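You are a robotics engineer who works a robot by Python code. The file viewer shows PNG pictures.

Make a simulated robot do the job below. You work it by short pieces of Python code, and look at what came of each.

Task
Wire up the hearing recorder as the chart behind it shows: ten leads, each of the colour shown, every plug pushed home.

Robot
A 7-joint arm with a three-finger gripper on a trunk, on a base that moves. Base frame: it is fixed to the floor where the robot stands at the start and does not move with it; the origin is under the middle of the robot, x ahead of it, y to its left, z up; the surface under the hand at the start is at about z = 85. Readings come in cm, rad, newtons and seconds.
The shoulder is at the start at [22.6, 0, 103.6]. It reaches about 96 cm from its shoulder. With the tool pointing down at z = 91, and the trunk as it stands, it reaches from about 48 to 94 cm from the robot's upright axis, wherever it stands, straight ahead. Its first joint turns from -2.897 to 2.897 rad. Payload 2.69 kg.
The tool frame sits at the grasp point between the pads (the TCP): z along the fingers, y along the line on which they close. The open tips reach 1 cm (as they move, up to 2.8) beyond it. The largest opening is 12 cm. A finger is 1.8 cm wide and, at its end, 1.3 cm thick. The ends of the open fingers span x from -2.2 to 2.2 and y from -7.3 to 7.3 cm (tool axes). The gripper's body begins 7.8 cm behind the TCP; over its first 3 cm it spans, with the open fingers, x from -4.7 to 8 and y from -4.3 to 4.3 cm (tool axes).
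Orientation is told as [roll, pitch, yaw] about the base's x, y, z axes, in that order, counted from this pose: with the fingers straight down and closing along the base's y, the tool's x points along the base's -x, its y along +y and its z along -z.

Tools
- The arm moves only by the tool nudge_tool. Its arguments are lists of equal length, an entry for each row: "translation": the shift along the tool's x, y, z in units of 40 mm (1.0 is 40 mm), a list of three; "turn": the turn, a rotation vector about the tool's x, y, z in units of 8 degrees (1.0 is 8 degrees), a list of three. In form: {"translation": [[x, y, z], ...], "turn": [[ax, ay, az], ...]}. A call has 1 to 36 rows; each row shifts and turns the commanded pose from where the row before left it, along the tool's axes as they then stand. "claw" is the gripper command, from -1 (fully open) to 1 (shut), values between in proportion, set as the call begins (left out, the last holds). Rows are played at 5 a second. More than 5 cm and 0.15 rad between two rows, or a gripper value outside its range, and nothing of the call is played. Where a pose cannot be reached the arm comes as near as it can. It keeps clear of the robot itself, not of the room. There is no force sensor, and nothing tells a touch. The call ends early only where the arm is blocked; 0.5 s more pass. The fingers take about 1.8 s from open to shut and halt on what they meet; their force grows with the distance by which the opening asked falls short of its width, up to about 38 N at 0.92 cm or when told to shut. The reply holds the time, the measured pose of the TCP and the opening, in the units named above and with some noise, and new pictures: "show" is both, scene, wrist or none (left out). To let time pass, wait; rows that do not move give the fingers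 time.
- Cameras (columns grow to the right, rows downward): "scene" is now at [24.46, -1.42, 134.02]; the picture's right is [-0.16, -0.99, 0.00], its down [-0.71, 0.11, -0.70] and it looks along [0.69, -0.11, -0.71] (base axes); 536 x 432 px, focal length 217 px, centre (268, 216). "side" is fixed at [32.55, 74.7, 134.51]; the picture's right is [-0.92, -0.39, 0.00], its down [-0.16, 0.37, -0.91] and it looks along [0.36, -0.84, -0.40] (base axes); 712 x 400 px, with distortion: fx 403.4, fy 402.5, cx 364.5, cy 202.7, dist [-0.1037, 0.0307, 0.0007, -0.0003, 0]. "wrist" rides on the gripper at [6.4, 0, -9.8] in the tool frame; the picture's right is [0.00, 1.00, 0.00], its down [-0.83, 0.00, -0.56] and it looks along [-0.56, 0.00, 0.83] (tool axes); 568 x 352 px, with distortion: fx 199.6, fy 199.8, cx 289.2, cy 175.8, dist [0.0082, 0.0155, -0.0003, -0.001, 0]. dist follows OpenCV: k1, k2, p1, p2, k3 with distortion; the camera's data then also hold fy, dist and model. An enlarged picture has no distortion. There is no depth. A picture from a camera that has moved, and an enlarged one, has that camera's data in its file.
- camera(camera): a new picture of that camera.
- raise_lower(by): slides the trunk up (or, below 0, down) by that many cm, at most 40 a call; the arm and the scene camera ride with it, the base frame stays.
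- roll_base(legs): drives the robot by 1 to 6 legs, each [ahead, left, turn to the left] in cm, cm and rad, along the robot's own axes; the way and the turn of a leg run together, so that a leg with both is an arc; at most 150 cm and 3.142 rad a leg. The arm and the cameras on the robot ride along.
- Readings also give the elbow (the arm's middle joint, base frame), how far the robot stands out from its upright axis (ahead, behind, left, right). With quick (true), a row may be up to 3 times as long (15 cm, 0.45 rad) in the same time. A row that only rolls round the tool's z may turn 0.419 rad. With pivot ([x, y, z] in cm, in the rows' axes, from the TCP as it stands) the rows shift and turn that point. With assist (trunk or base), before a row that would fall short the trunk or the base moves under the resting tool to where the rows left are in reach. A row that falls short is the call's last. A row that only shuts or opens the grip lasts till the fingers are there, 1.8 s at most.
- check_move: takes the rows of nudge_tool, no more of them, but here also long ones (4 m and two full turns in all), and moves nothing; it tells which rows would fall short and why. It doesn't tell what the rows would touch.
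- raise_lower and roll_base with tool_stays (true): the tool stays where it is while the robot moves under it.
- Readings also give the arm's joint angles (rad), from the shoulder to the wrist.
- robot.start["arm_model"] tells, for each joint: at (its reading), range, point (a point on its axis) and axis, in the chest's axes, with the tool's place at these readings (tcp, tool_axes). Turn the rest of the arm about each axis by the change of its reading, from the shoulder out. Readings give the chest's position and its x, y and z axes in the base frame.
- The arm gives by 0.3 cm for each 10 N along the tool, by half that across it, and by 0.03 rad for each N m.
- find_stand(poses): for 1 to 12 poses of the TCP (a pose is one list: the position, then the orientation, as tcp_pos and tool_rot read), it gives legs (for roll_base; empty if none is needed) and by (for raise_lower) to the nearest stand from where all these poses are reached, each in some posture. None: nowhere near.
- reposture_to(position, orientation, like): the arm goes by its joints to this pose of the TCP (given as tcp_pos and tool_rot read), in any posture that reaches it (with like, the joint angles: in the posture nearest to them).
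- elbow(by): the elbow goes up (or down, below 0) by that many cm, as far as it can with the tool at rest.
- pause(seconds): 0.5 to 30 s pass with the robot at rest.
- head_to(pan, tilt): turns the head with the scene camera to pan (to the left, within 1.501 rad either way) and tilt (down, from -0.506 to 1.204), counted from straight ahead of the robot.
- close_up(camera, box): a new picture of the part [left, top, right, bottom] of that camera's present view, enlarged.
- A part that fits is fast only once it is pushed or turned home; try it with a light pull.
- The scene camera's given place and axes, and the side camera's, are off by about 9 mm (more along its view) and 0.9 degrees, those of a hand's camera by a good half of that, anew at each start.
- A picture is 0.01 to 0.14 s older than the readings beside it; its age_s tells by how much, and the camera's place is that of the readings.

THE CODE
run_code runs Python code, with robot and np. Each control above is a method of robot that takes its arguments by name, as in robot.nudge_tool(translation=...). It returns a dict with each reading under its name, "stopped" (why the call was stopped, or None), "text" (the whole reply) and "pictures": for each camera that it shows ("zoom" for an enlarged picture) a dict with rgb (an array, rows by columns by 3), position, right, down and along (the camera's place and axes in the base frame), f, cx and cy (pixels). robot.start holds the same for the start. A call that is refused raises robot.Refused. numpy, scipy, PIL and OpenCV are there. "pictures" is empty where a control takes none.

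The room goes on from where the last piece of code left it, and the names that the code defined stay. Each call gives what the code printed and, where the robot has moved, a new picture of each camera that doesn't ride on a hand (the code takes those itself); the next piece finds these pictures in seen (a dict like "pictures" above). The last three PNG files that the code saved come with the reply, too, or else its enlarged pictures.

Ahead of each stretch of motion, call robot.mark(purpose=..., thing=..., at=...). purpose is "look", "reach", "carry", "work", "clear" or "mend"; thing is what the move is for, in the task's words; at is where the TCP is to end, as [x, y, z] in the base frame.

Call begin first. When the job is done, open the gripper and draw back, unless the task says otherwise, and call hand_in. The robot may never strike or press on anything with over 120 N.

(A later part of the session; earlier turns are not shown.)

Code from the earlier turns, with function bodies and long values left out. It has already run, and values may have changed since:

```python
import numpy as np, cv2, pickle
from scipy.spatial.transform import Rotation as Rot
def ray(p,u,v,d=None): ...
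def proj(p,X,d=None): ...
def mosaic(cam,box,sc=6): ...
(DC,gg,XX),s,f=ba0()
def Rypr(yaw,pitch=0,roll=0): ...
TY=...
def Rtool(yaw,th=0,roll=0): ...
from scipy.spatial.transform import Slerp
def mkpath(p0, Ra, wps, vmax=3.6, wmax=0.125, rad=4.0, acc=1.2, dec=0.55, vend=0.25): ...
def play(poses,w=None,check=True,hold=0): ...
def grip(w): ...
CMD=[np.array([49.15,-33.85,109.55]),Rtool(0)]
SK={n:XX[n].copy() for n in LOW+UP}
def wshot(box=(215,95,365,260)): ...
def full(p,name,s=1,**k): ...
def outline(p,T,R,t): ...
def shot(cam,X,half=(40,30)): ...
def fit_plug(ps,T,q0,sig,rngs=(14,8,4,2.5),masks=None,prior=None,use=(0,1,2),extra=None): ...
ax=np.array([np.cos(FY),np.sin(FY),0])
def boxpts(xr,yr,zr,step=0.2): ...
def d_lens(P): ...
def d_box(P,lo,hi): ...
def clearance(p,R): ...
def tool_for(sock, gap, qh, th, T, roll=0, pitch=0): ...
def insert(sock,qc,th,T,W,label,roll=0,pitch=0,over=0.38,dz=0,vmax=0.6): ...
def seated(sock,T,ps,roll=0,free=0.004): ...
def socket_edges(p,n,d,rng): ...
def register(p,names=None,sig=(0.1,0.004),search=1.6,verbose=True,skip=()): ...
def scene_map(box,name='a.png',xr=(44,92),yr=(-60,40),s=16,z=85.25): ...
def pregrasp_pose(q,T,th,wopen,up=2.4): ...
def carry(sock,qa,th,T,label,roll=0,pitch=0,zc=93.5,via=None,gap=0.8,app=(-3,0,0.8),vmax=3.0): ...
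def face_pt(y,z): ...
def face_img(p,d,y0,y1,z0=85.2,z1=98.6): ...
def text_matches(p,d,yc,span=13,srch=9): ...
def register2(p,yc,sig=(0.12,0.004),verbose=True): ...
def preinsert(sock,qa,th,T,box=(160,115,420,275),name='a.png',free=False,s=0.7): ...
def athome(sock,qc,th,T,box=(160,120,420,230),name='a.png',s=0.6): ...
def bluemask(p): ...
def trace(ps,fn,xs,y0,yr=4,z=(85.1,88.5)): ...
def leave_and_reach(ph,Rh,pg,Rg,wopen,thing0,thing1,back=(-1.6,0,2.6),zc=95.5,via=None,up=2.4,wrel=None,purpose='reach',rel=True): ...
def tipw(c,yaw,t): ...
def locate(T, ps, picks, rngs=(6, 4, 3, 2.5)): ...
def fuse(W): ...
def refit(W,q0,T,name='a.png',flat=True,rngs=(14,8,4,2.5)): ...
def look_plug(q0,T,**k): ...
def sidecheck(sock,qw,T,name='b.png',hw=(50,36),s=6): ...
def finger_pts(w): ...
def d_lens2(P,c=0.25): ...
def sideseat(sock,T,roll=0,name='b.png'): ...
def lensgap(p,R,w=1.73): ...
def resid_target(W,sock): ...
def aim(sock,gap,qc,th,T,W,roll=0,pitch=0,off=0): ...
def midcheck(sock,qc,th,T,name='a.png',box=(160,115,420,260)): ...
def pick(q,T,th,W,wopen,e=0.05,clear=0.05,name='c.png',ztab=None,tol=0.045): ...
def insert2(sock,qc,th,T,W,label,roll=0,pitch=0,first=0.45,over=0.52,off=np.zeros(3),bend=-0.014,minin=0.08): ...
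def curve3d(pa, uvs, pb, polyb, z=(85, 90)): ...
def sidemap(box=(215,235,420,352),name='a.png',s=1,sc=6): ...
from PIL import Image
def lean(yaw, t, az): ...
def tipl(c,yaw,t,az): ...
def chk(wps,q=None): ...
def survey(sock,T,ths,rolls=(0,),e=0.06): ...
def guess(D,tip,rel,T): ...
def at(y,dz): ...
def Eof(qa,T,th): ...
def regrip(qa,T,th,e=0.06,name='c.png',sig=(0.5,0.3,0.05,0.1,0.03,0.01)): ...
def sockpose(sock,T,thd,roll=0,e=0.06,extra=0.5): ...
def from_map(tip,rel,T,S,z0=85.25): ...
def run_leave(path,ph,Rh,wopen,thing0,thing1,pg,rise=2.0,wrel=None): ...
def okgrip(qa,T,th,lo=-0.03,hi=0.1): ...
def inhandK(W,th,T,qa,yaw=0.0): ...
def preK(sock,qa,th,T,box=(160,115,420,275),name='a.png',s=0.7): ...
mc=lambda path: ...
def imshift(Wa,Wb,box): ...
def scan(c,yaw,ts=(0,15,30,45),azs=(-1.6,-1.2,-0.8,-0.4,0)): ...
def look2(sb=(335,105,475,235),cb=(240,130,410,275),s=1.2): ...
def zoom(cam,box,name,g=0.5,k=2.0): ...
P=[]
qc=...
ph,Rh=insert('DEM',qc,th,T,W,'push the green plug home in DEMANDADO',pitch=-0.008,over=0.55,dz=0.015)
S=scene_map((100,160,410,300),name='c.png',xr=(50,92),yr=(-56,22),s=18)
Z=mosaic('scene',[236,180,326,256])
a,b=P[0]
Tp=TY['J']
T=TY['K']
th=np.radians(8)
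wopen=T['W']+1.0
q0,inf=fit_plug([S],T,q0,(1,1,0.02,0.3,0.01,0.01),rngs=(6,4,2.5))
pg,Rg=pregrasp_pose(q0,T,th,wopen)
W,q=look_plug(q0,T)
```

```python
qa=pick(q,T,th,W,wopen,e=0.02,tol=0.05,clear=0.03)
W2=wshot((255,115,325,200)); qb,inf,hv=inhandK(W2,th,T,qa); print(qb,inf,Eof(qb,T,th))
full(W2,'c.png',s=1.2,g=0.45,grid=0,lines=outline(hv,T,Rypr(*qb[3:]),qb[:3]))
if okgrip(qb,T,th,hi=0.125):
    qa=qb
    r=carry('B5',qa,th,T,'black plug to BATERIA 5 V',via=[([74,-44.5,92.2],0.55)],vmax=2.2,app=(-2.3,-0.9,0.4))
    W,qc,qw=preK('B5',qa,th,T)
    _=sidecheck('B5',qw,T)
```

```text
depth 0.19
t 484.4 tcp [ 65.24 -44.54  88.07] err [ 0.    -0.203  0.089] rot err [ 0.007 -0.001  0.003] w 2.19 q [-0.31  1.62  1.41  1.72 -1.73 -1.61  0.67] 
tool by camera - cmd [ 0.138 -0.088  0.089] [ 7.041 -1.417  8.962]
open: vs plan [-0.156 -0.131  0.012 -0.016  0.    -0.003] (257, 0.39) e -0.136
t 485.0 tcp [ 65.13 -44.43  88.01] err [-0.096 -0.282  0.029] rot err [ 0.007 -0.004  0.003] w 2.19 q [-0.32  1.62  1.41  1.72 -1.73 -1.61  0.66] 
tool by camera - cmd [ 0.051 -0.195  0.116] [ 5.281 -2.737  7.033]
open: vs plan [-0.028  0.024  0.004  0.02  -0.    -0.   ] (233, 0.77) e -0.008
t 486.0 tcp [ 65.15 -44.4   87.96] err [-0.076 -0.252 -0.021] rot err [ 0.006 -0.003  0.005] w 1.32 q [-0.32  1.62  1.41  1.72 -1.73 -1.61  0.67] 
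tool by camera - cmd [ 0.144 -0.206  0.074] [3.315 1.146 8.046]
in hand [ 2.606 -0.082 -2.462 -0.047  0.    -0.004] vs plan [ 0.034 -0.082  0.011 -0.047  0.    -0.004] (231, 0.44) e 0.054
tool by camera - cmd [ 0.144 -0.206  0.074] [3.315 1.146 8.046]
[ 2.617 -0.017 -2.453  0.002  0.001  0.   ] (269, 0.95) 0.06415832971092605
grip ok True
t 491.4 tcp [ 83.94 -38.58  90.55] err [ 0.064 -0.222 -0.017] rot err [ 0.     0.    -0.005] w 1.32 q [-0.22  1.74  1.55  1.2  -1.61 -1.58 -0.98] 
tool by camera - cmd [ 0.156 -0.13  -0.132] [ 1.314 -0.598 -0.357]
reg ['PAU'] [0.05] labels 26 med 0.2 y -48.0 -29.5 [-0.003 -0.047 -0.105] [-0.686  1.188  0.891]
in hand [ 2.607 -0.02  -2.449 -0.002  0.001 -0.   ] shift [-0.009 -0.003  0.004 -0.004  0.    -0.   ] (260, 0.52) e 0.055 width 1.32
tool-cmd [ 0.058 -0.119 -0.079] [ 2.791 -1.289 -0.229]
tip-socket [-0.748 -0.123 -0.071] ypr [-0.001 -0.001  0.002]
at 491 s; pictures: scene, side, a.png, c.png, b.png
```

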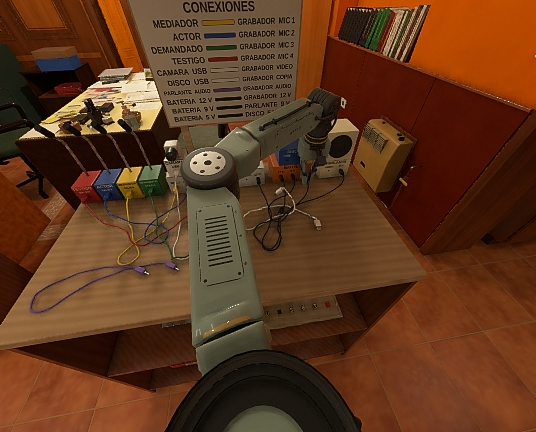

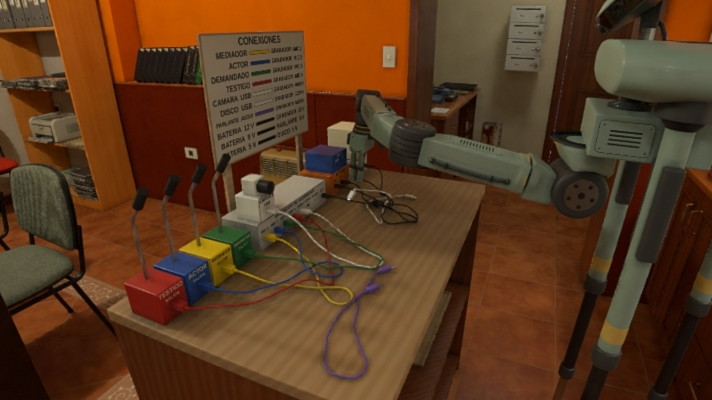

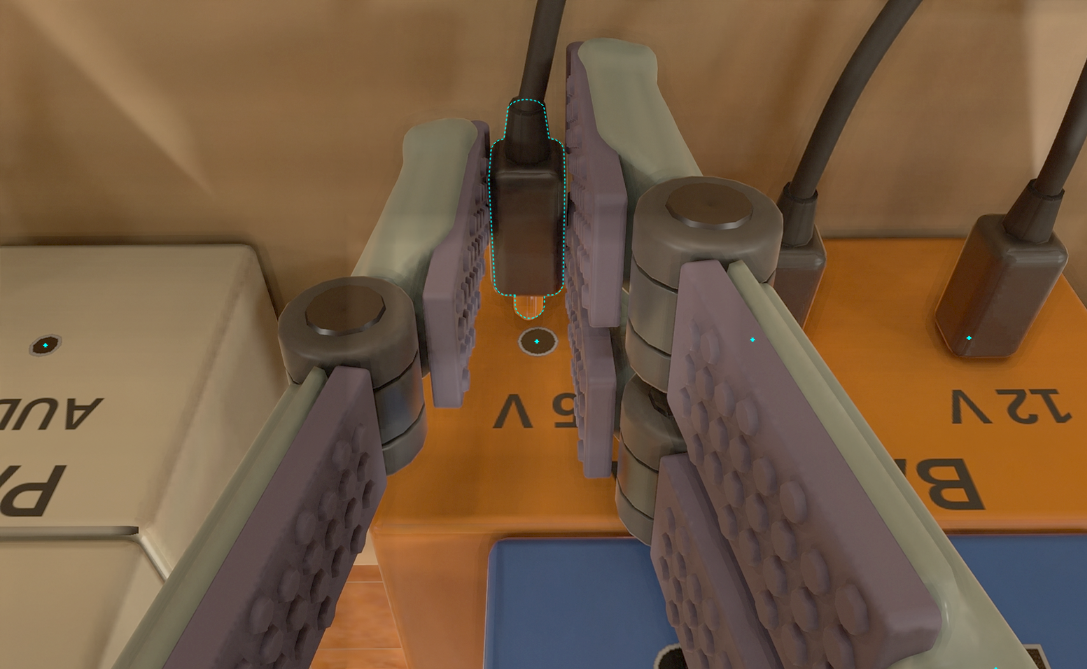

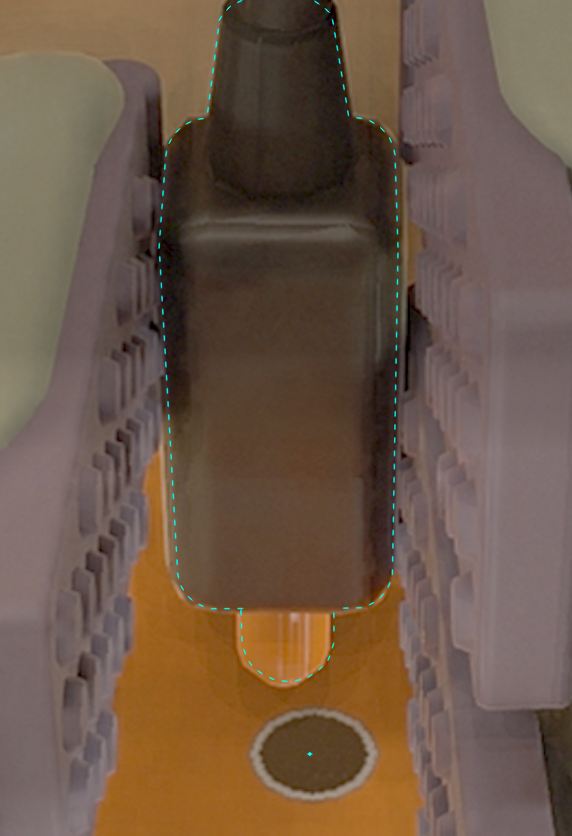

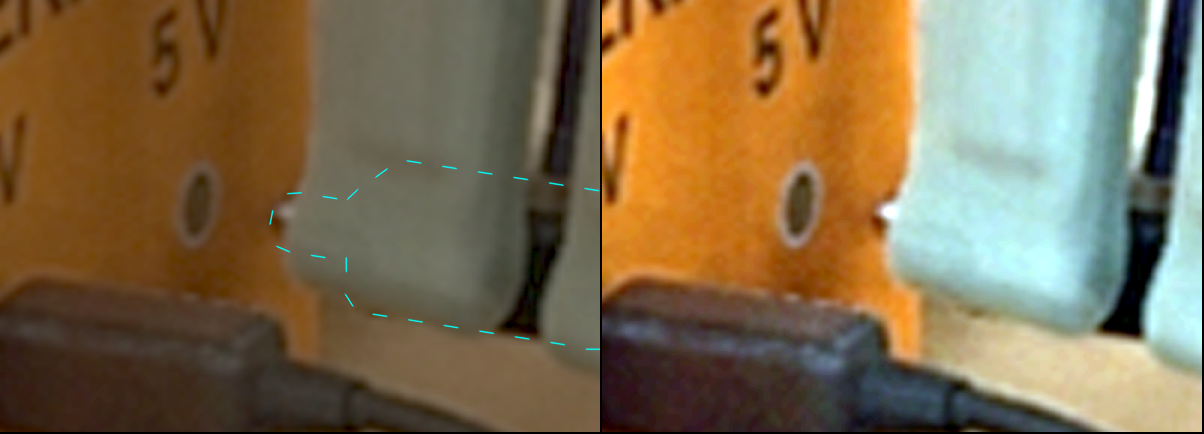

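```python
ph,Rh,A=insert2('B5',qc,th,T,W,'push the black plug home in BATERIA 5 V',off=np.array([0,0.04,0.0]),over=0.58,bend=-0.01)
if ph is not None: W,qd,qw=athome('B5',qc,th,T,name='c.png')
Z=mosaic('scene',[240,170,335,256]); Z['d']=DC['S'].copy(); register(Z,sig=(0.1,0.002),verbose=False); full(Z,'a.png',s=2.3,g=0.55,grid=100)
D=sidemap(box=(325,168,430,232),name='b.png',s=2.0)
```

```text
t 492.7 tcp [ 84.99 -38.43  90.64] err [-0.074 -0.228  0.016] rot err [ 0.005  0.006 -0.002] w 1.32 q [-0.2   1.74  1.54  1.14 -1.6  -1.59 -0.94] 
tool by camera - cmd [-0.164 -0.116 -0.085] [3.728 8.124 0.592]
no sockets []
reg [] [] labels 15 med 0.1 y -46.5 -30.1 [-0.01   0.059 -0.   ] [-0.885  0.846 -0.681]
shift in hand [-0.003  0.074 -0.001  0.044  0.    -0.   ] (202, 0.71)
tool-cmd [-0.112 -0.116 -0.039] [3.907 7.24  1.664]
tip-socket [0.255 0.168 0.009] [0.049 0.004 0.001]
t 493.7 tcp [ 85.55 -38.54  90.61] err [-0.546 -0.34   0.004] rot err [ 0.006  0.013 -0.002] w 1.32 q [-0.18  1.75  1.57  1.09 -1.62 -1.58 -0.92] 
tool by camera - cmd [-0.478 -0.239 -0.108] [ 3.622 14.509  1.996]
no sockets []
reg [] [] labels 13 med 0.15 y -32.5 -30.1 [ 0.091  0.043 -0.022] [-0.367  3.125  0.452]
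shift in hand [-0.003  0.001  0.002 -0.002  0.    -0.002] (232, 0.47)
tool-cmd [-0.458 -0.111 -0.061] [ 6.251 14.149  3.746]
face-socket [ 0.024  0.07  -0.029] [0.005 0.006 0.001] {'body': {'spk': 1.0, 'disk': 0.96}, 'box': {'disk': 1.31}}
B5 gap -0.007 [ 0.007  0.036 -0.001 -0.003  0.     0.041] (237, 0.52)
no sockets []
at 494 s; pictures: scene, side, c.png, a.png, b.png
```

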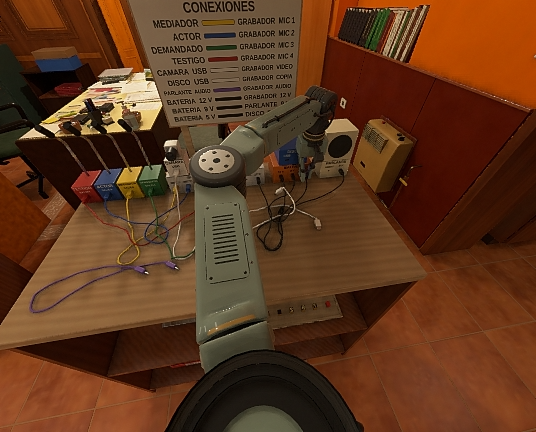

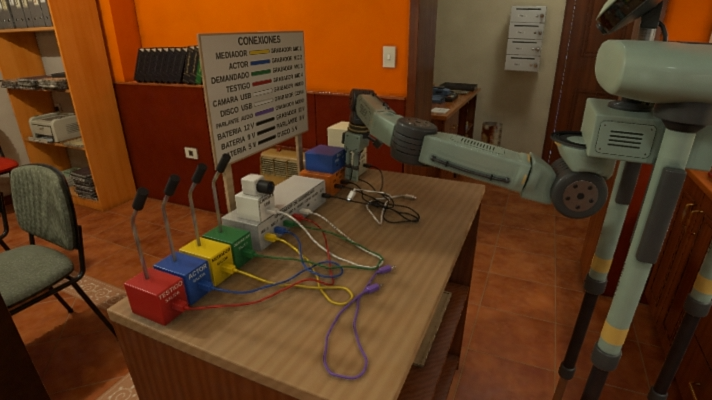

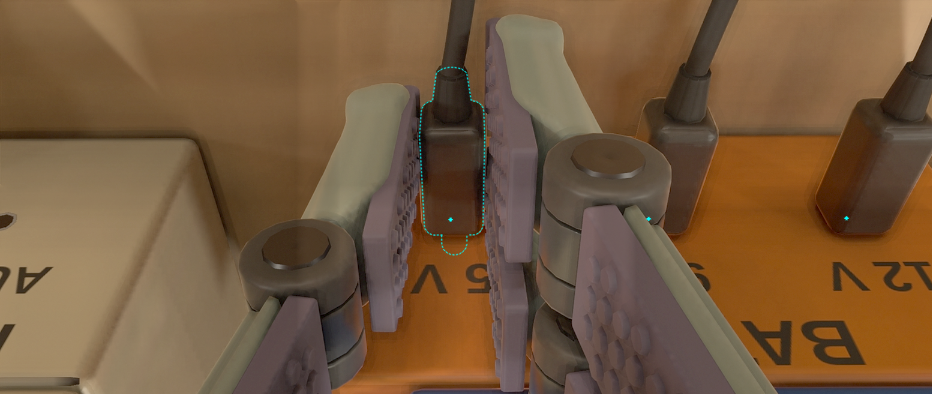

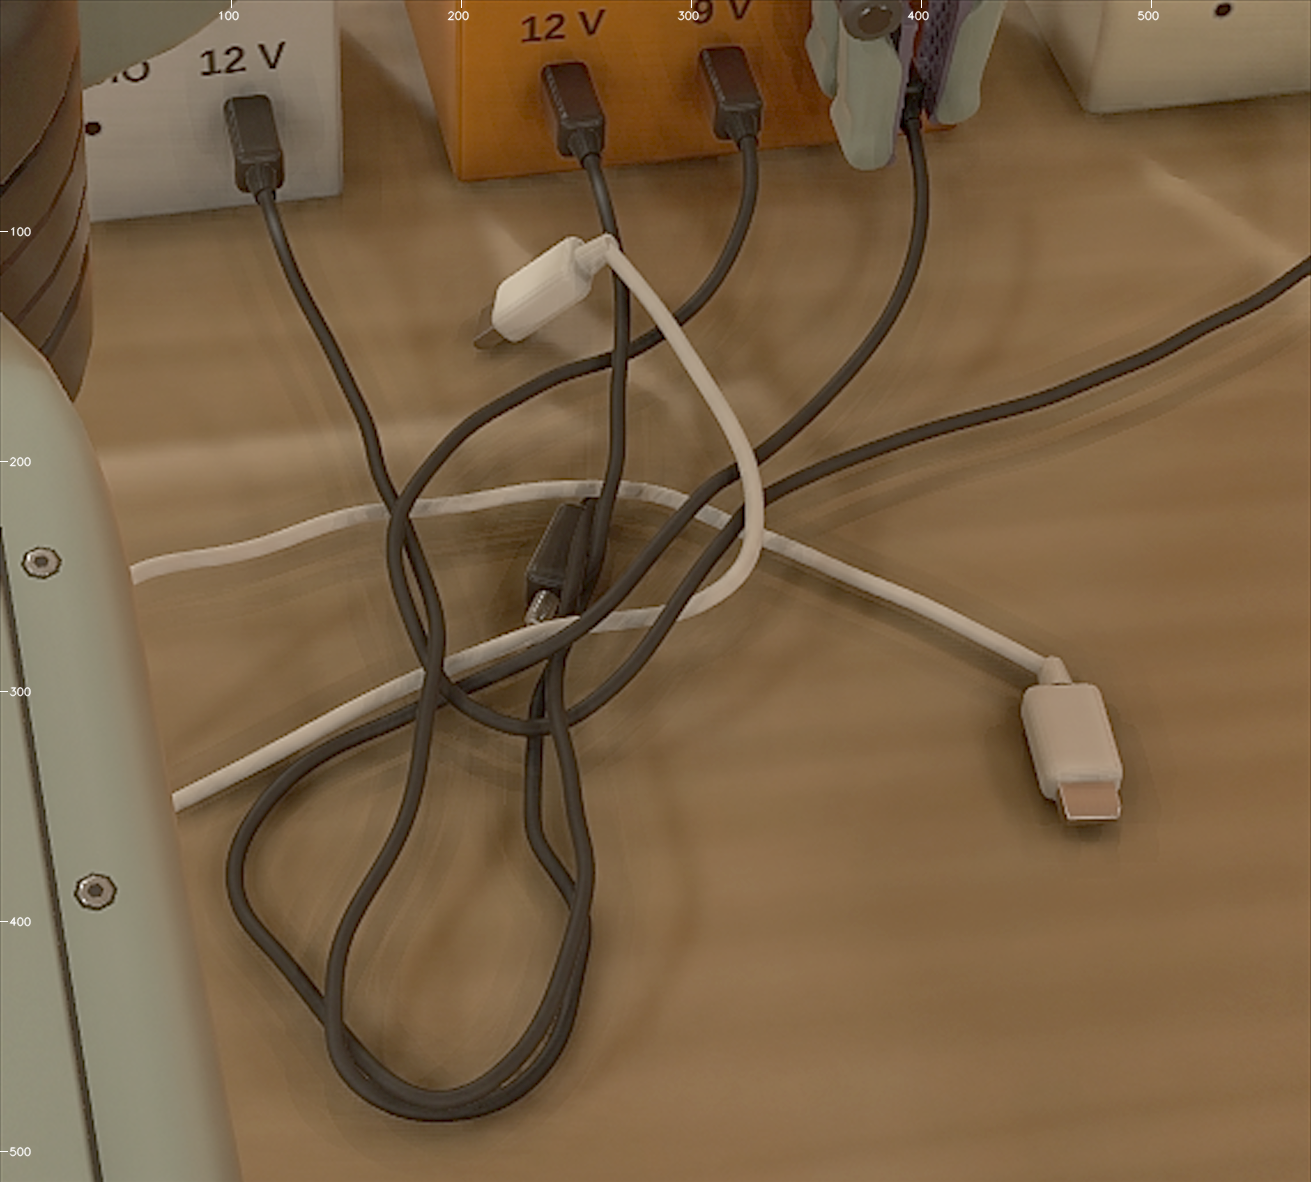

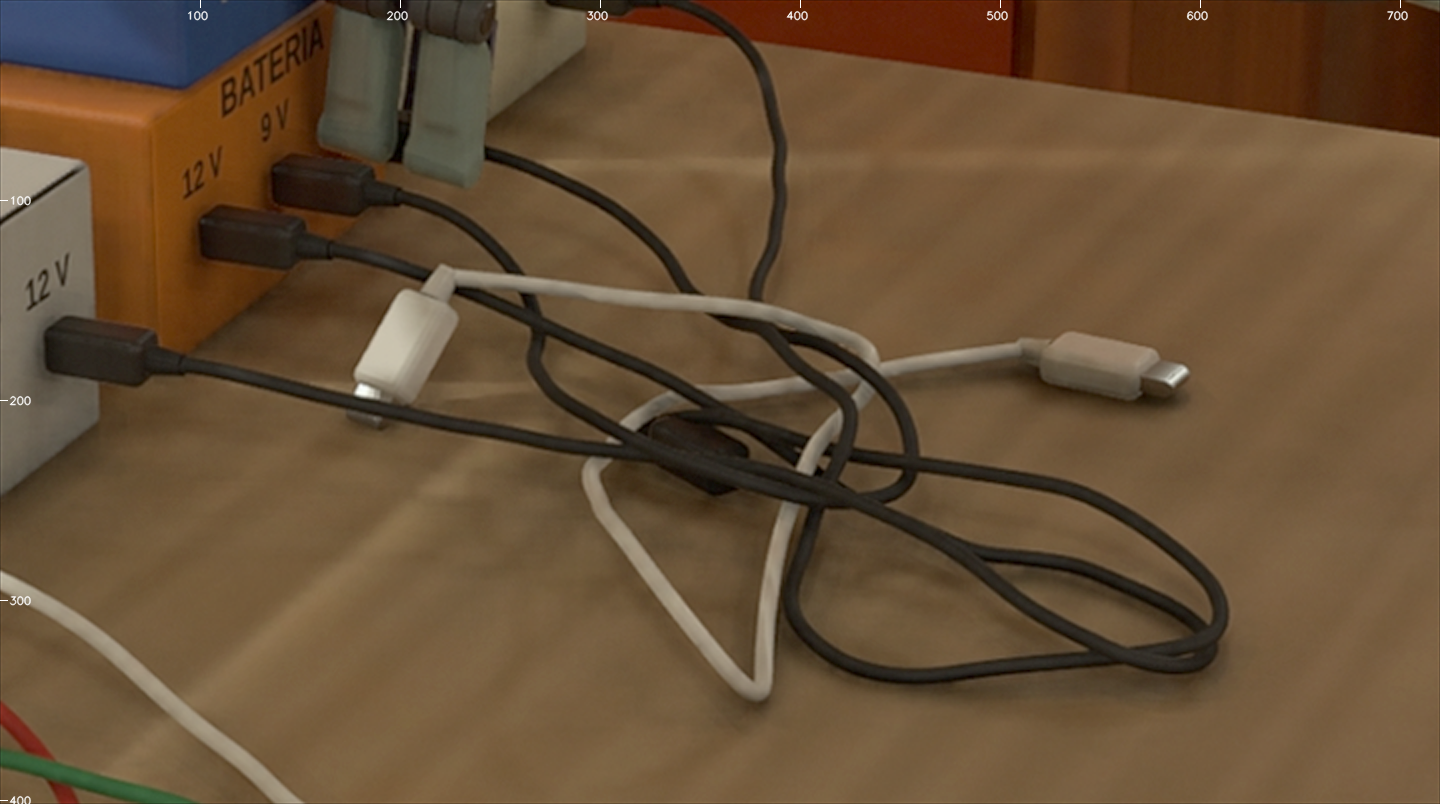

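```python
Z=mosaic('scene',[225,165,350,265]); Z['d']=DC['S'].copy(); full(Z,'a.png',s=1.8,grid=100,g=0.6)
D=sidemap((325,168,430,232),'b.png',s=2.0)
S=scene_map((150,150,400,300),'c.png',xr=(44,92),yr=(-60,20),s=16)
print(Z['rgb'].shape,D['rgb'].shape)
```

```text
(599, 750, 3) (402, 720, 3)
at 494 s; pictures: a.png, b.png, c.png
```

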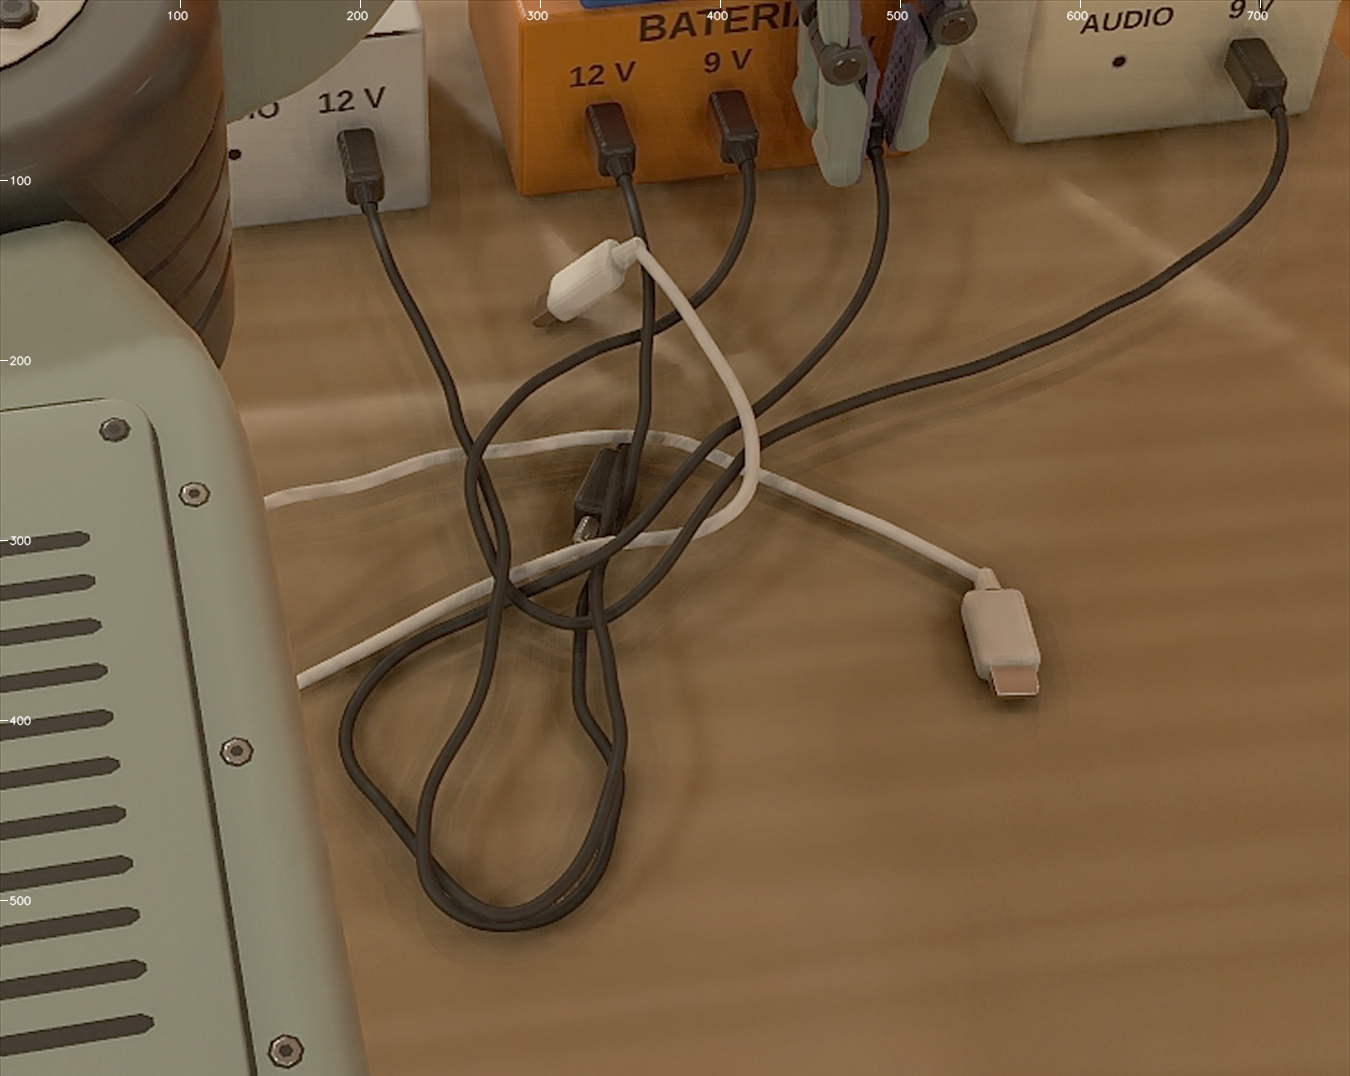

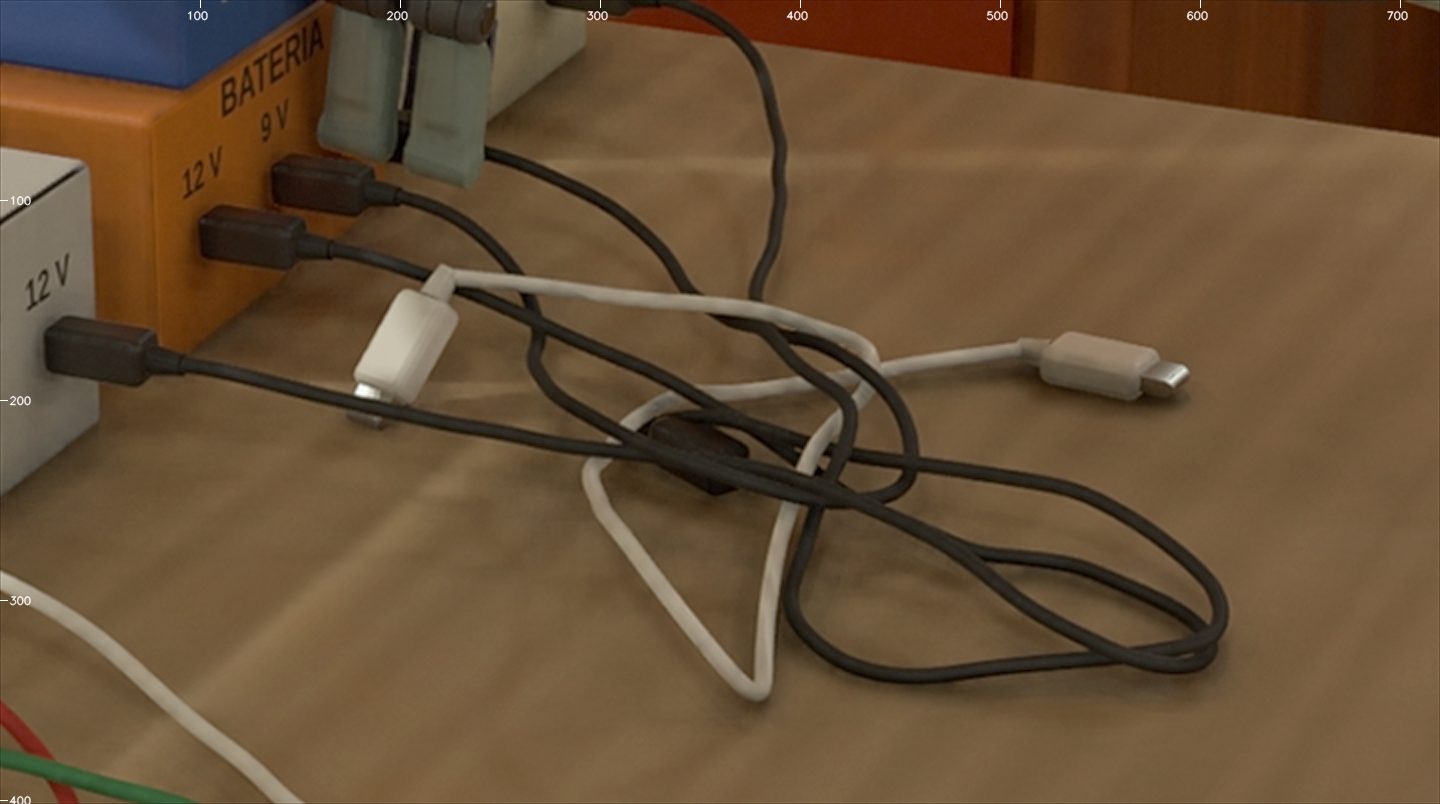

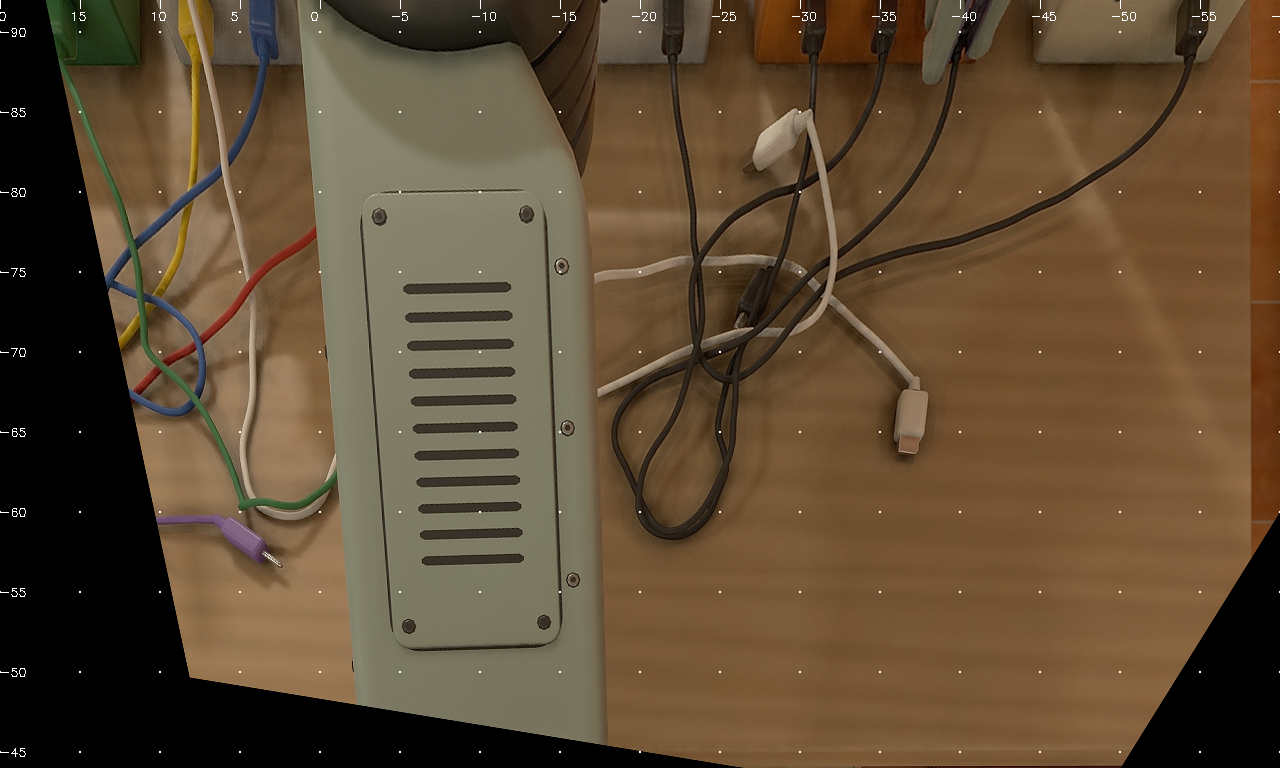

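```python
Z['d']=S['d'].copy(); print(S['d'])
Dr=shot('side',SK['B9']+[-2,0,0],(60,40)); register(Dr,sig=(0.01,0.0003),verbose=False); print(Dr['d'],D['d'])
from scipy.interpolate import splprep,splev
def dense(pts,n=400):
    pts=np.array(pts,float); t,u=splprep(pts.T,s=0,k=min(3,len(pts)-1)); return np.array(splev(np.linspace(0,1,n),t)).T
print(ray(Z,100,100,Z['d']))
def tri2(r1,r2):
    (c1,d1),(c2,d2)=r1,r2; A=np.array([d1,-d2]).T; t=np.linalg.lstsq(A,c2-c1,rcond=None)[0]; a=c1+t[0]*d1; b=c2+t[1]*d2; return (a+b)/2,np.linalg.norm(a-b)
def match(Z,zp,D,dp):
    dd=dense(dp); R2=[ray(D,*u,D['d']) for u in dd]; out=[]
    for u in zp:
        r1=ray(Z,*u,Z['d']); res=[tri2(r1,r2) for r2 in R2]; e=np.array([r[1] for r in res])
        idx=[i for i in range(len(e)) if (i==0 or e[i]<=e[i-1]) and (i==len(e)-1 or e[i]<=e[i+1]) and e[i]<0.4]
        print(np.round(u),[(np.round(res[i][0],2).tolist(),round(e[i],2),np.round(dd[i]).tolist()) for i in idx])
zp=np.array([(640,245),(670,290),(700,335),(725,375),(745,420),(752,470),(740,505),(700,530),(650,538),(600,542),(500,578),(400,627),(300,683)])/1.8
dp=np.array([(447,273),(520,283),(600,292),(690,301),(770,315),(840,335),(872,360),(862,395),(825,435),(805,470),(785,530),(770,600),(763,685)])/2
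match(Z,zp,D,dp)
print('tip',tri2(ray(Z,538/1.8,318/1.8,Z['d']),ray(D,366/2,415/2,D['d'])))
print('W4 tip',tri2(ray(Z,1016/1.8,693/1.8,Z['d']),ray(D,1183/2,377/2,D['d'])),'rel',tri2(ray(Z,985/1.8,574/1.8,Z['d']),ray(D,1025/2,349/2,D['d'])))
```

```text
[-0.389  0.194  0.442  0.001 -0.012  0.006]
[-0.013  0.078  0.126  0.001 -0.006 -0.005] [-0.013  0.077  0.126  0.001 -0.006 -0.005]
(array([ 24.581, -15.874, 133.749]), array([ 0.807,  0.001, -0.59 ]))
[356. 136.] [([81.13, -29.79, 88.12], np.float64(0.02), [224.0, 136.0])]
[372. 161.] [([79.03, -30.29, 87.96], np.float64(0.02), [265.0, 142.0])]
[389. 186.] [([76.82, -30.73, 87.92], np.float64(0.02), [308.0, 147.0])]
[403. 208.] [([74.94, -31.05, 87.9], np.float64(0.01), [345.0, 150.0])]
[414. 233.] [([73.02, -31.19, 87.82], np.float64(0.01), [381.0, 157.0])]
[418. 261.] [([71.01, -30.91, 87.76], np.float64(0.02), [416.0, 166.0])]
[411. 281.] [([69.81, -30.27, 87.64], np.float64(0.02), [434.0, 176.0])]
[389. 294.] [([69.39, -29.05, 87.25], np.float64(0.01), [433.0, 194.0])]
[361. 299.] [([69.2, -27.57, 87.37], np.float64(0.0), [427.0, 203.0])]
[333. 301.] [([68.91, -26.09, 87.75], np.float64(0.0), [422.0, 208.0])]
[278. 321.] [([69.11, -23.32, 86.6], np.float64(0.01), [397.0, 251.0])]
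[222. 348.] [([68.48, -20.39, 85.79], np.float64(0.0), [386.0, 293.0])]
[167. 379.] [([67.55, -17.45, 85.03], np.float64(0.0), [382.0, 338.0])]
tip (array([ 81.918, -26.719,  85.123]), np.float64(0.24491316651396786))
W4 tip (array([ 63.446, -36.524,  85.633]), np.float64(0.030797178146324482)) rel (array([ 67.945, -37.13 ,  85.467]), np.float64(0.09789713053846479))
at 494 s; pictures: 1770_zoom.png, 1771_zoom.png, 1772_zoom.png
```

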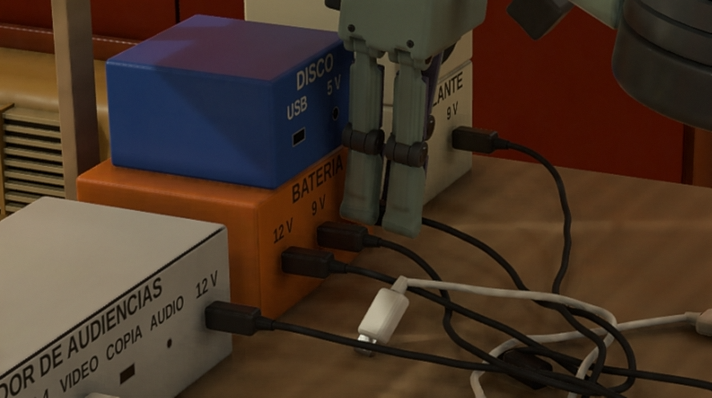

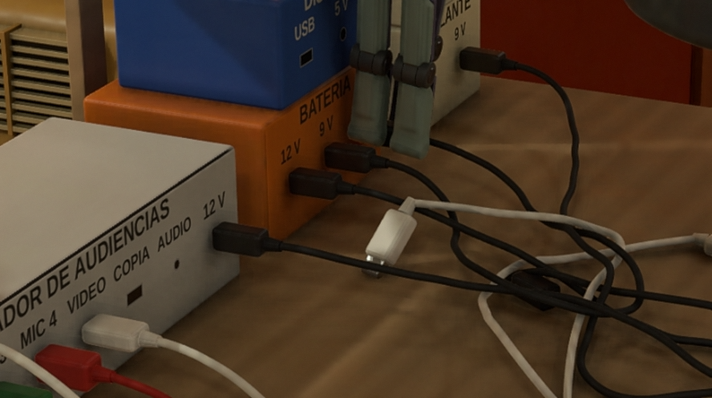

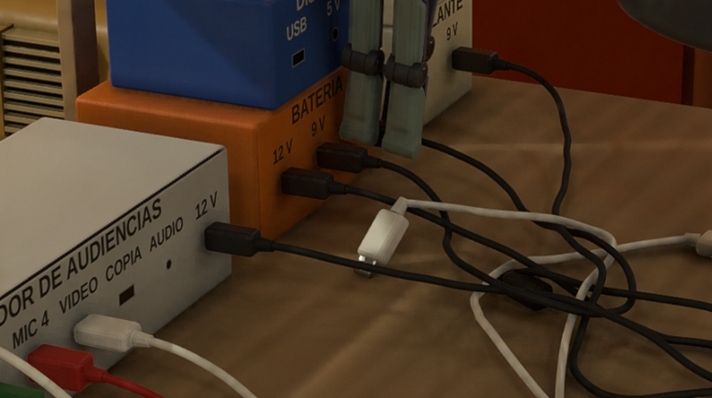

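```python
print('K4');match(Z,np.array([(627,180),(640,230),(648,290),(647,350),(644,410),(636,470)])/1.8,D,np.array([(330,248),(420,272),(530,318),(620,360),(720,412),(800,445)])/2)
print('K2');match(Z,np.array([(748,170),(740,235),(700,300),(650,335),(560,370),(490,430),(470,490),(485,560),(520,605)])/1.8,D,np.array([(398,196),(470,225),(520,275),(535,320),(535,365),(560,398),(620,432),(700,468),(780,495),(840,500),(890,492)])/2)
print('K5');match(Z,np.array([(880,200),(860,310),(820,360),(780,395),(715,435),(660,495),(600,565),(480,610),(380,665),(345,735)])/1.8,D,np.array([(490,154),(570,182),(640,228),(685,285),(720,315),(765,330),(800,365),(845,400),(840,455),(815,520),(795,590),(815,645),(880,675),(1000,668),(1100,657)])/2)
print('K3');match(Z,np.array([(372,205),(410,300),(455,400),(478,470),(500,540),(500,600),(485,690),(440,780)])/1.8,D,np.array([(185,365),(300,392),(450,425),(600,448),(740,470),(850,497),(960,550),(1040,612),(1130,655)])/2)
print('K6');match(Z,np.array([(600,570),(600,620),(615,700),(622,780),(600,860),(510,915)])/1.8,D,np.array([(760,432),(830,455),(920,465),(1020,476),(1100,497),(1180,550),(1220,610),(1195,642),(1130,655)])/2)
Dv=sidemap((300,195,420,275),'b.png',s=1.6)
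```

```text
K4
[348. 100.] [([84.48, -30.07, 88.15], np.float64(0.0), [167.0, 124.0])]
[356. 128.] [([82.12, -30.01, 87.94], np.float64(0.01), [208.0, 135.0])]
[360. 161.] [([79.66, -29.76, 87.51], np.float64(0.0), [249.0, 152.0])]
[359. 194.] [([77.29, -29.23, 87.15], np.float64(0.0), [288.0, 169.0])]
[358. 228.] [([75.07, -28.68, 86.77], np.float64(0.0), [324.0, 187.0])]
[353. 261.] [([72.92, -28.0, 86.43], np.float64(0.01), [359.0, 205.0])]
K2
[416.  94.] [([84.24, -34.01, 88.21], np.float64(0.01), [204.0, 99.0])]
[411. 131.] [([81.46, -33.1, 87.83], np.float64(0.01), [244.0, 119.0])]
[389. 167.] [([79.46, -31.39, 87.06], np.float64(0.02), [266.0, 150.0])]
[361. 186.] [([78.63, -29.64, 86.58], np.float64(0.01), [267.0, 173.0])]
[311. 206.] [([76.93, -26.48, 87.07], np.float64(0.01), [273.0, 192.0])]
[272. 239.] [([74.23, -23.89, 87.47], np.float64(0.0), [302.0, 212.0])]
[261. 272.] [([71.92, -22.93, 87.39], np.float64(0.01), [339.0, 229.0])]
[269. 311.] [([69.57, -22.97, 86.9], np.float64(0.01), [385.0, 246.0])]
[289. 336.] [([67.86, -23.67, 86.75], np.float64(0.01), [424.0, 250.0])]
K5
[489. 111.] [([82.17, -37.83, 88.04], np.float64(0.02), [268.0, 84.0])]
[478. 172.] [([78.02, -36.11, 87.16], np.float64(0.01), [327.0, 121.0])]
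[456. 200.] [([76.37, -34.43, 86.79], np.float64(0.03), [343.0, 143.0])]
[433. 219.] [([74.88, -32.79, 86.92], np.float64(0.01), [358.0, 157.0])]
[397. 242.] [([72.53, -30.18, 87.83], np.float64(0.0), [383.0, 165.0])]
[367. 275.] [([70.44, -28.11, 87.78], np.float64(0.03), [407.0, 187.0])]
[333. 314.] [([68.96, -26.12, 86.78], np.float64(0.0), [420.0, 226.0])]
[267. 339.] [([68.48, -22.65, 86.07], np.float64(0.0), [404.0, 269.0])]
[211. 369.] [([67.5, -19.69, 85.4], np.float64(0.01), [400.0, 311.0])]
[192. 408.] [([65.46, -18.45, 85.07], np.float64(0.0), [432.0, 336.0])]
K3
[207. 114.] [([84.52, -21.79, 88.13], np.float64(0.11), [93.0, 183.0])]
[228. 167.] [([80.42, -22.41, 87.54], np.float64(0.0), [173.0, 201.0])]
[253. 222.] [([76.09, -23.14, 87.11], np.float64(0.01), [261.0, 218.0])]
[266. 261.] [([72.97, -23.33, 87.13], np.float64(0.02), [321.0, 227.0])]
[278. 300.] [([70.11, -23.49, 87.09], np.float64(0.02), [378.0, 237.0])]
[278. 333.] [([67.8, -23.1, 87.12], np.float64(0.02), [421.0, 247.0])]
[269. 383.] [([64.87, -22.2, 86.85], np.float64(0.02), [474.0, 271.0])]
[244. 433.] [([62.36, -20.61, 86.47], np.float64(0.01), [514.0, 301.0])]
K6
[333. 317.] [([68.89, -26.11, 86.66], np.float64(0.0), [422.0, 229.0])]
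[333. 344.] [([66.67, -25.66, 87.04], np.float64(0.01), [462.0, 233.0])]
[342. 389.] [([63.6, -25.44, 87.29], np.float64(0.01), [522.0, 240.0])]
[346. 433.] [([61.23, -25.15, 86.93], np.float64(0.0), [568.0, 258.0])]
[333. 478.] [([59.31, -24.21, 86.29], np.float64(0.01), [601.0, 285.0]), ([61.13, -24.66, 83.63], np.float64(0.21), [565.0, 328.0])]
[283. 508.] [([58.36, -21.75, 85.96], np.float64(0.16), [604.0, 316.0])]
at 494 s; pictures: b.png
```

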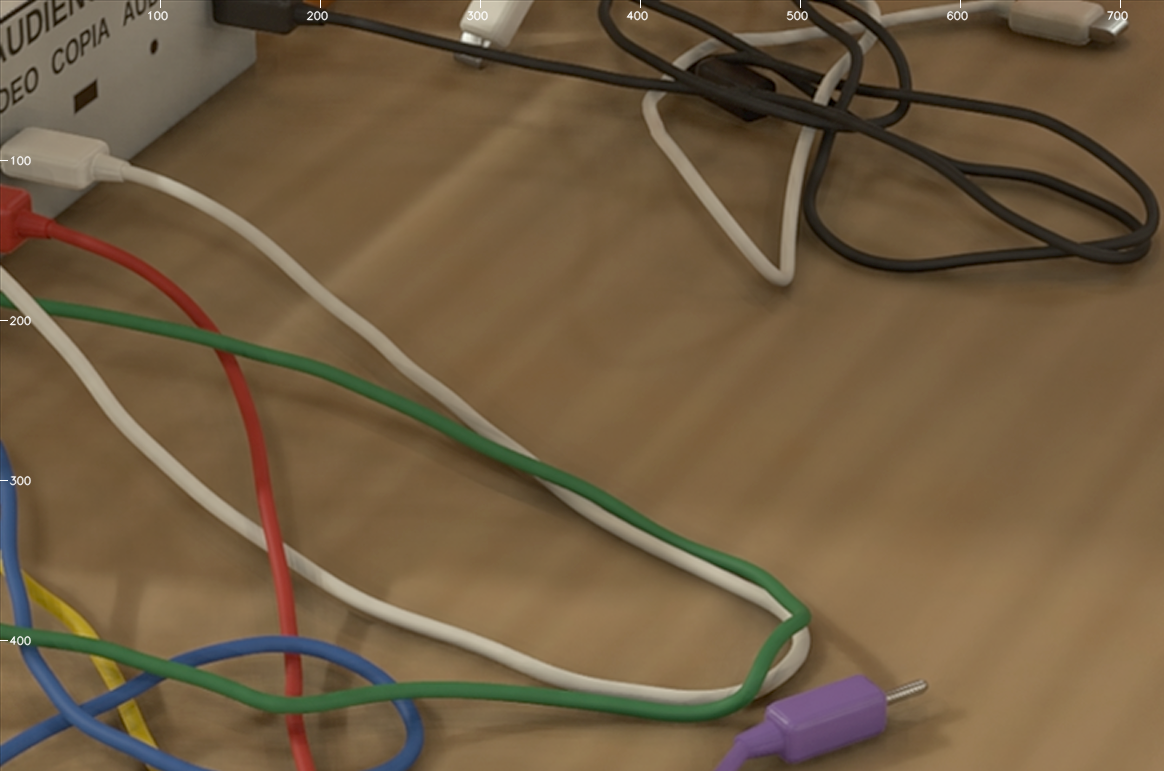

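```python
Rg=Rtool(0.184,0); pg=np.array([76.5,-30.8,87.52+2.695])
mid=Slerp([0,1],Rot.from_matrix([Rh,Rg]))
wps=[(ph+[-1.6,0,2.6],Rh),(np.array([80.5,-34.8,94.2]),mid(0.5).as_matrix()),(pg+[0.2,-0.2,3.2],mid(0.97).as_matrix()),(pg+[0,0,1.6],Rg)]
chk(wps)
path=mkpath(ph-ax*0.04,Rh,wps,vmax=2.4,rad=2,acc=0.6,dec=0.45)
r=run_leave(path,ph,Rh,1.6,'black lead plug in BATERIA 5V','white lead (DISCO USB - COPIA)',pg,wrel=wopen)
print(r['stopped'],r['tcp_pos'],r['width'])
qs=sideseat('B5',TY['K'])
W=wshot((225,85,355,225)); fuse(W)
pts=[(81.13,-29.79,88.12),(79.03,-30.29,87.96),(76.82,-30.73,87.92),(74.94,-31.05,87.9),(73.02,-31.19,87.82)]
full(W,'a.png',s=1.1,marks=[proj(W,np.array(p),W['d']) for p in pts],g=0.6,grid=100)
D=sidemap((325,168,430,232),'c.png',s=1.6)
```

```text
[ 83.9 -38.2  93.2] [-0.21  1.78  1.52  1.17 -1.63 -1.62 -0.97] 0.0 0.38
[ 80.5 -34.8  94.2] [-0.33  1.81  1.51  1.31 -1.73 -1.66 -1.09] 0.0 0.35
[ 76.7 -31.   93.4] [-0.47  1.82  1.5   1.48 -1.81 -1.66 -1.21] 0.0 0.34
[ 76.5 -30.8  91.8] [-0.48  1.8   1.51  1.5  -1.8  -1.64 -1.22] 0.0 0.36
t 495.4 tcp [ 83.6  -37.82  93.07] err [ 0.1   -0.185 -0.11 ] rot err [ 0.004 -0.003 -0.005] w 2.19 q [-0.23  1.78  1.53  1.2  -1.64 -1.61 -0.98] 
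t 497.2 tcp [ 76.53 -31.09  91.91] err [ 0.03  -0.29   0.095] rot err [ 0.008 -0.001 -0.004] w 1.59 q [-0.47  1.78  1.49  1.49 -1.77 -1.67 -1.22] 
None [76.53, -31.09, 91.91] 1.59
B5 gap 0.008 [-0.008 -0.002  0.005  0.     0.     0.004] (50, 0.17)
tool by camera - cmd [ 0.17  -0.255  0.082] [ 8.013 -1.113  2.467]
at 497 s; pictures: scene, side, b.png, a.png, c.png
```

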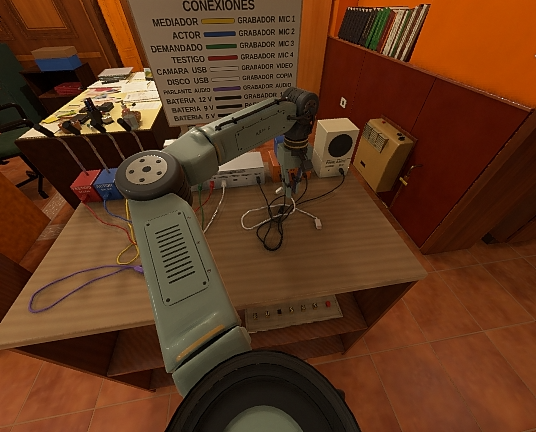

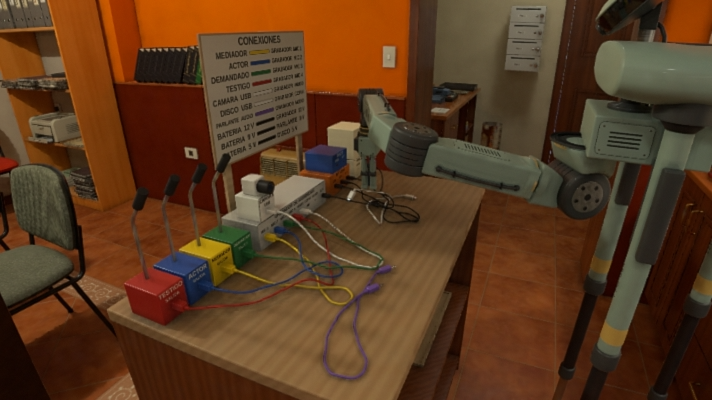

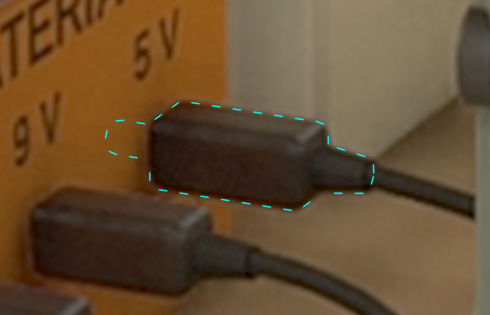

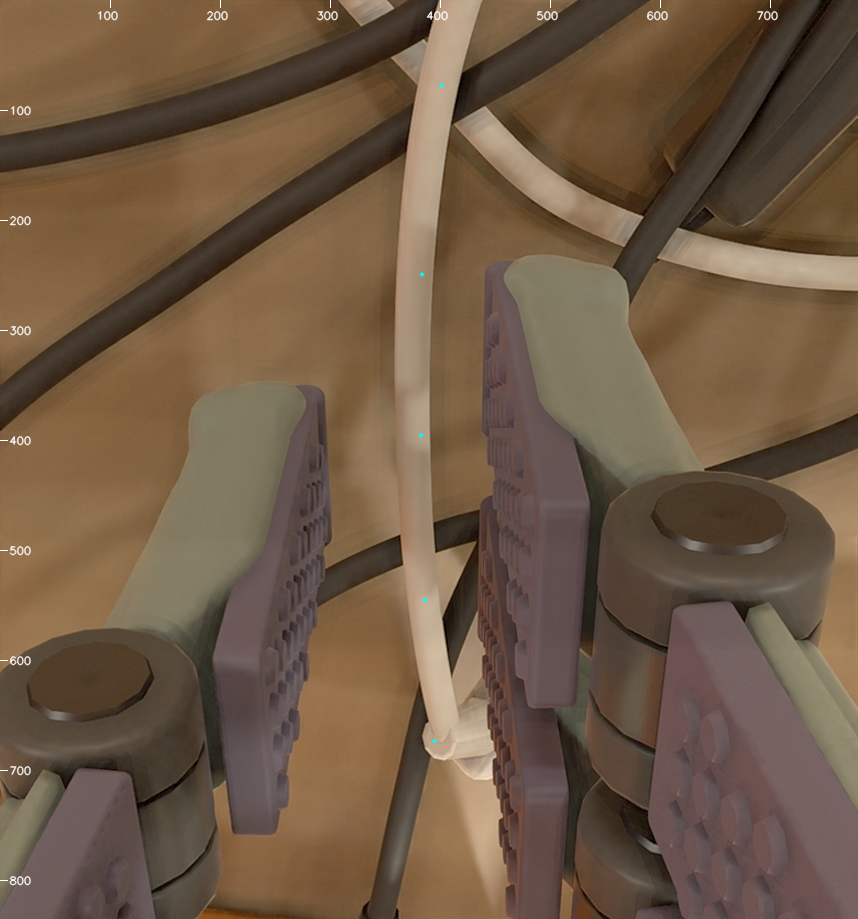

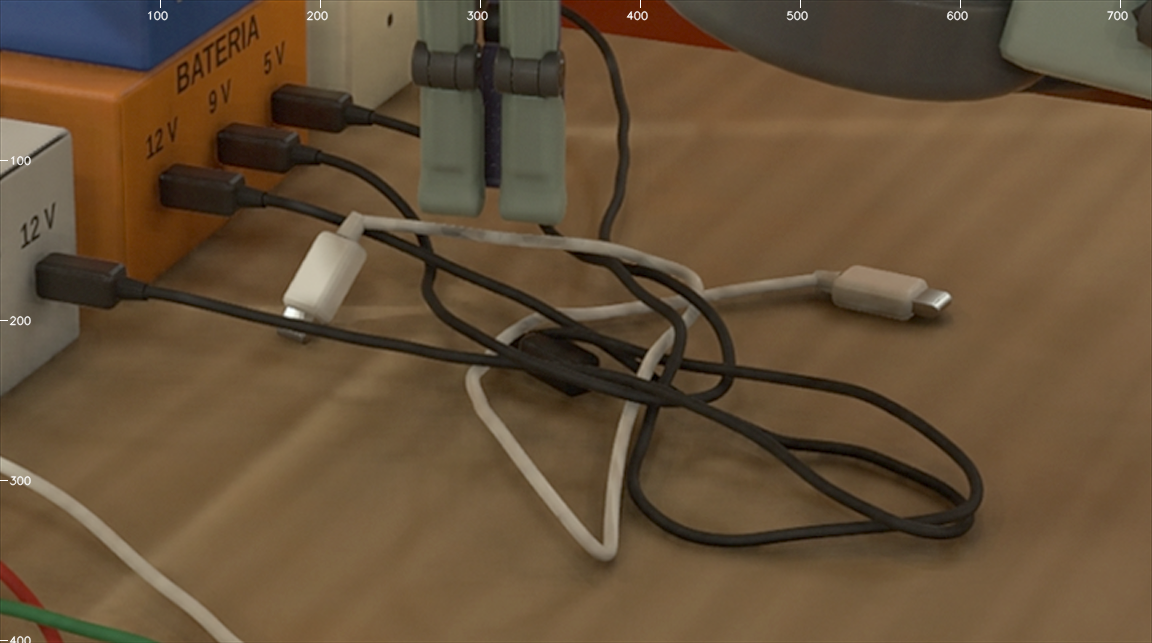

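```python
play(mkpath(CMD[0],CMD[1],[(pg+[0,0.1,-0.06],Rg)],vmax=1.0,dec=0.35,vend=0.15))
r=grip(0.0); print(r['width'],r['tcp_pos'])
W=wshot((225,85,355,225)); fuse(W); full(W,'a.png',s=1.0,g=0.6,grid=100)
D=sidemap((325,168,430,232),'c.png',s=1.6)
```

```text
t 498.0 tcp [ 76.56 -30.9   90.23] err [ 0.06  -0.2    0.075] rot err [ 0.006 -0.001 -0.004] w 1.59 q [-0.48  1.76  1.51  1.51 -1.75 -1.65 -1.23] 
t 499.3 tcp [ 76.54 -30.91  90.21] err [ 0.04  -0.21   0.055] rot err [ 0.006 -0.001 -0.004] w 0.36 q [-0.48  1.76  1.51  1.51 -1.75 -1.65 -1.23] 
0.36 [76.54, -30.91, 90.21]
tool by camera - cmd [ 0.093 -0.206  0.081] [7.774 0.523 2.747]
at 505 s; pictures: scene, side, a.png, c.png
```

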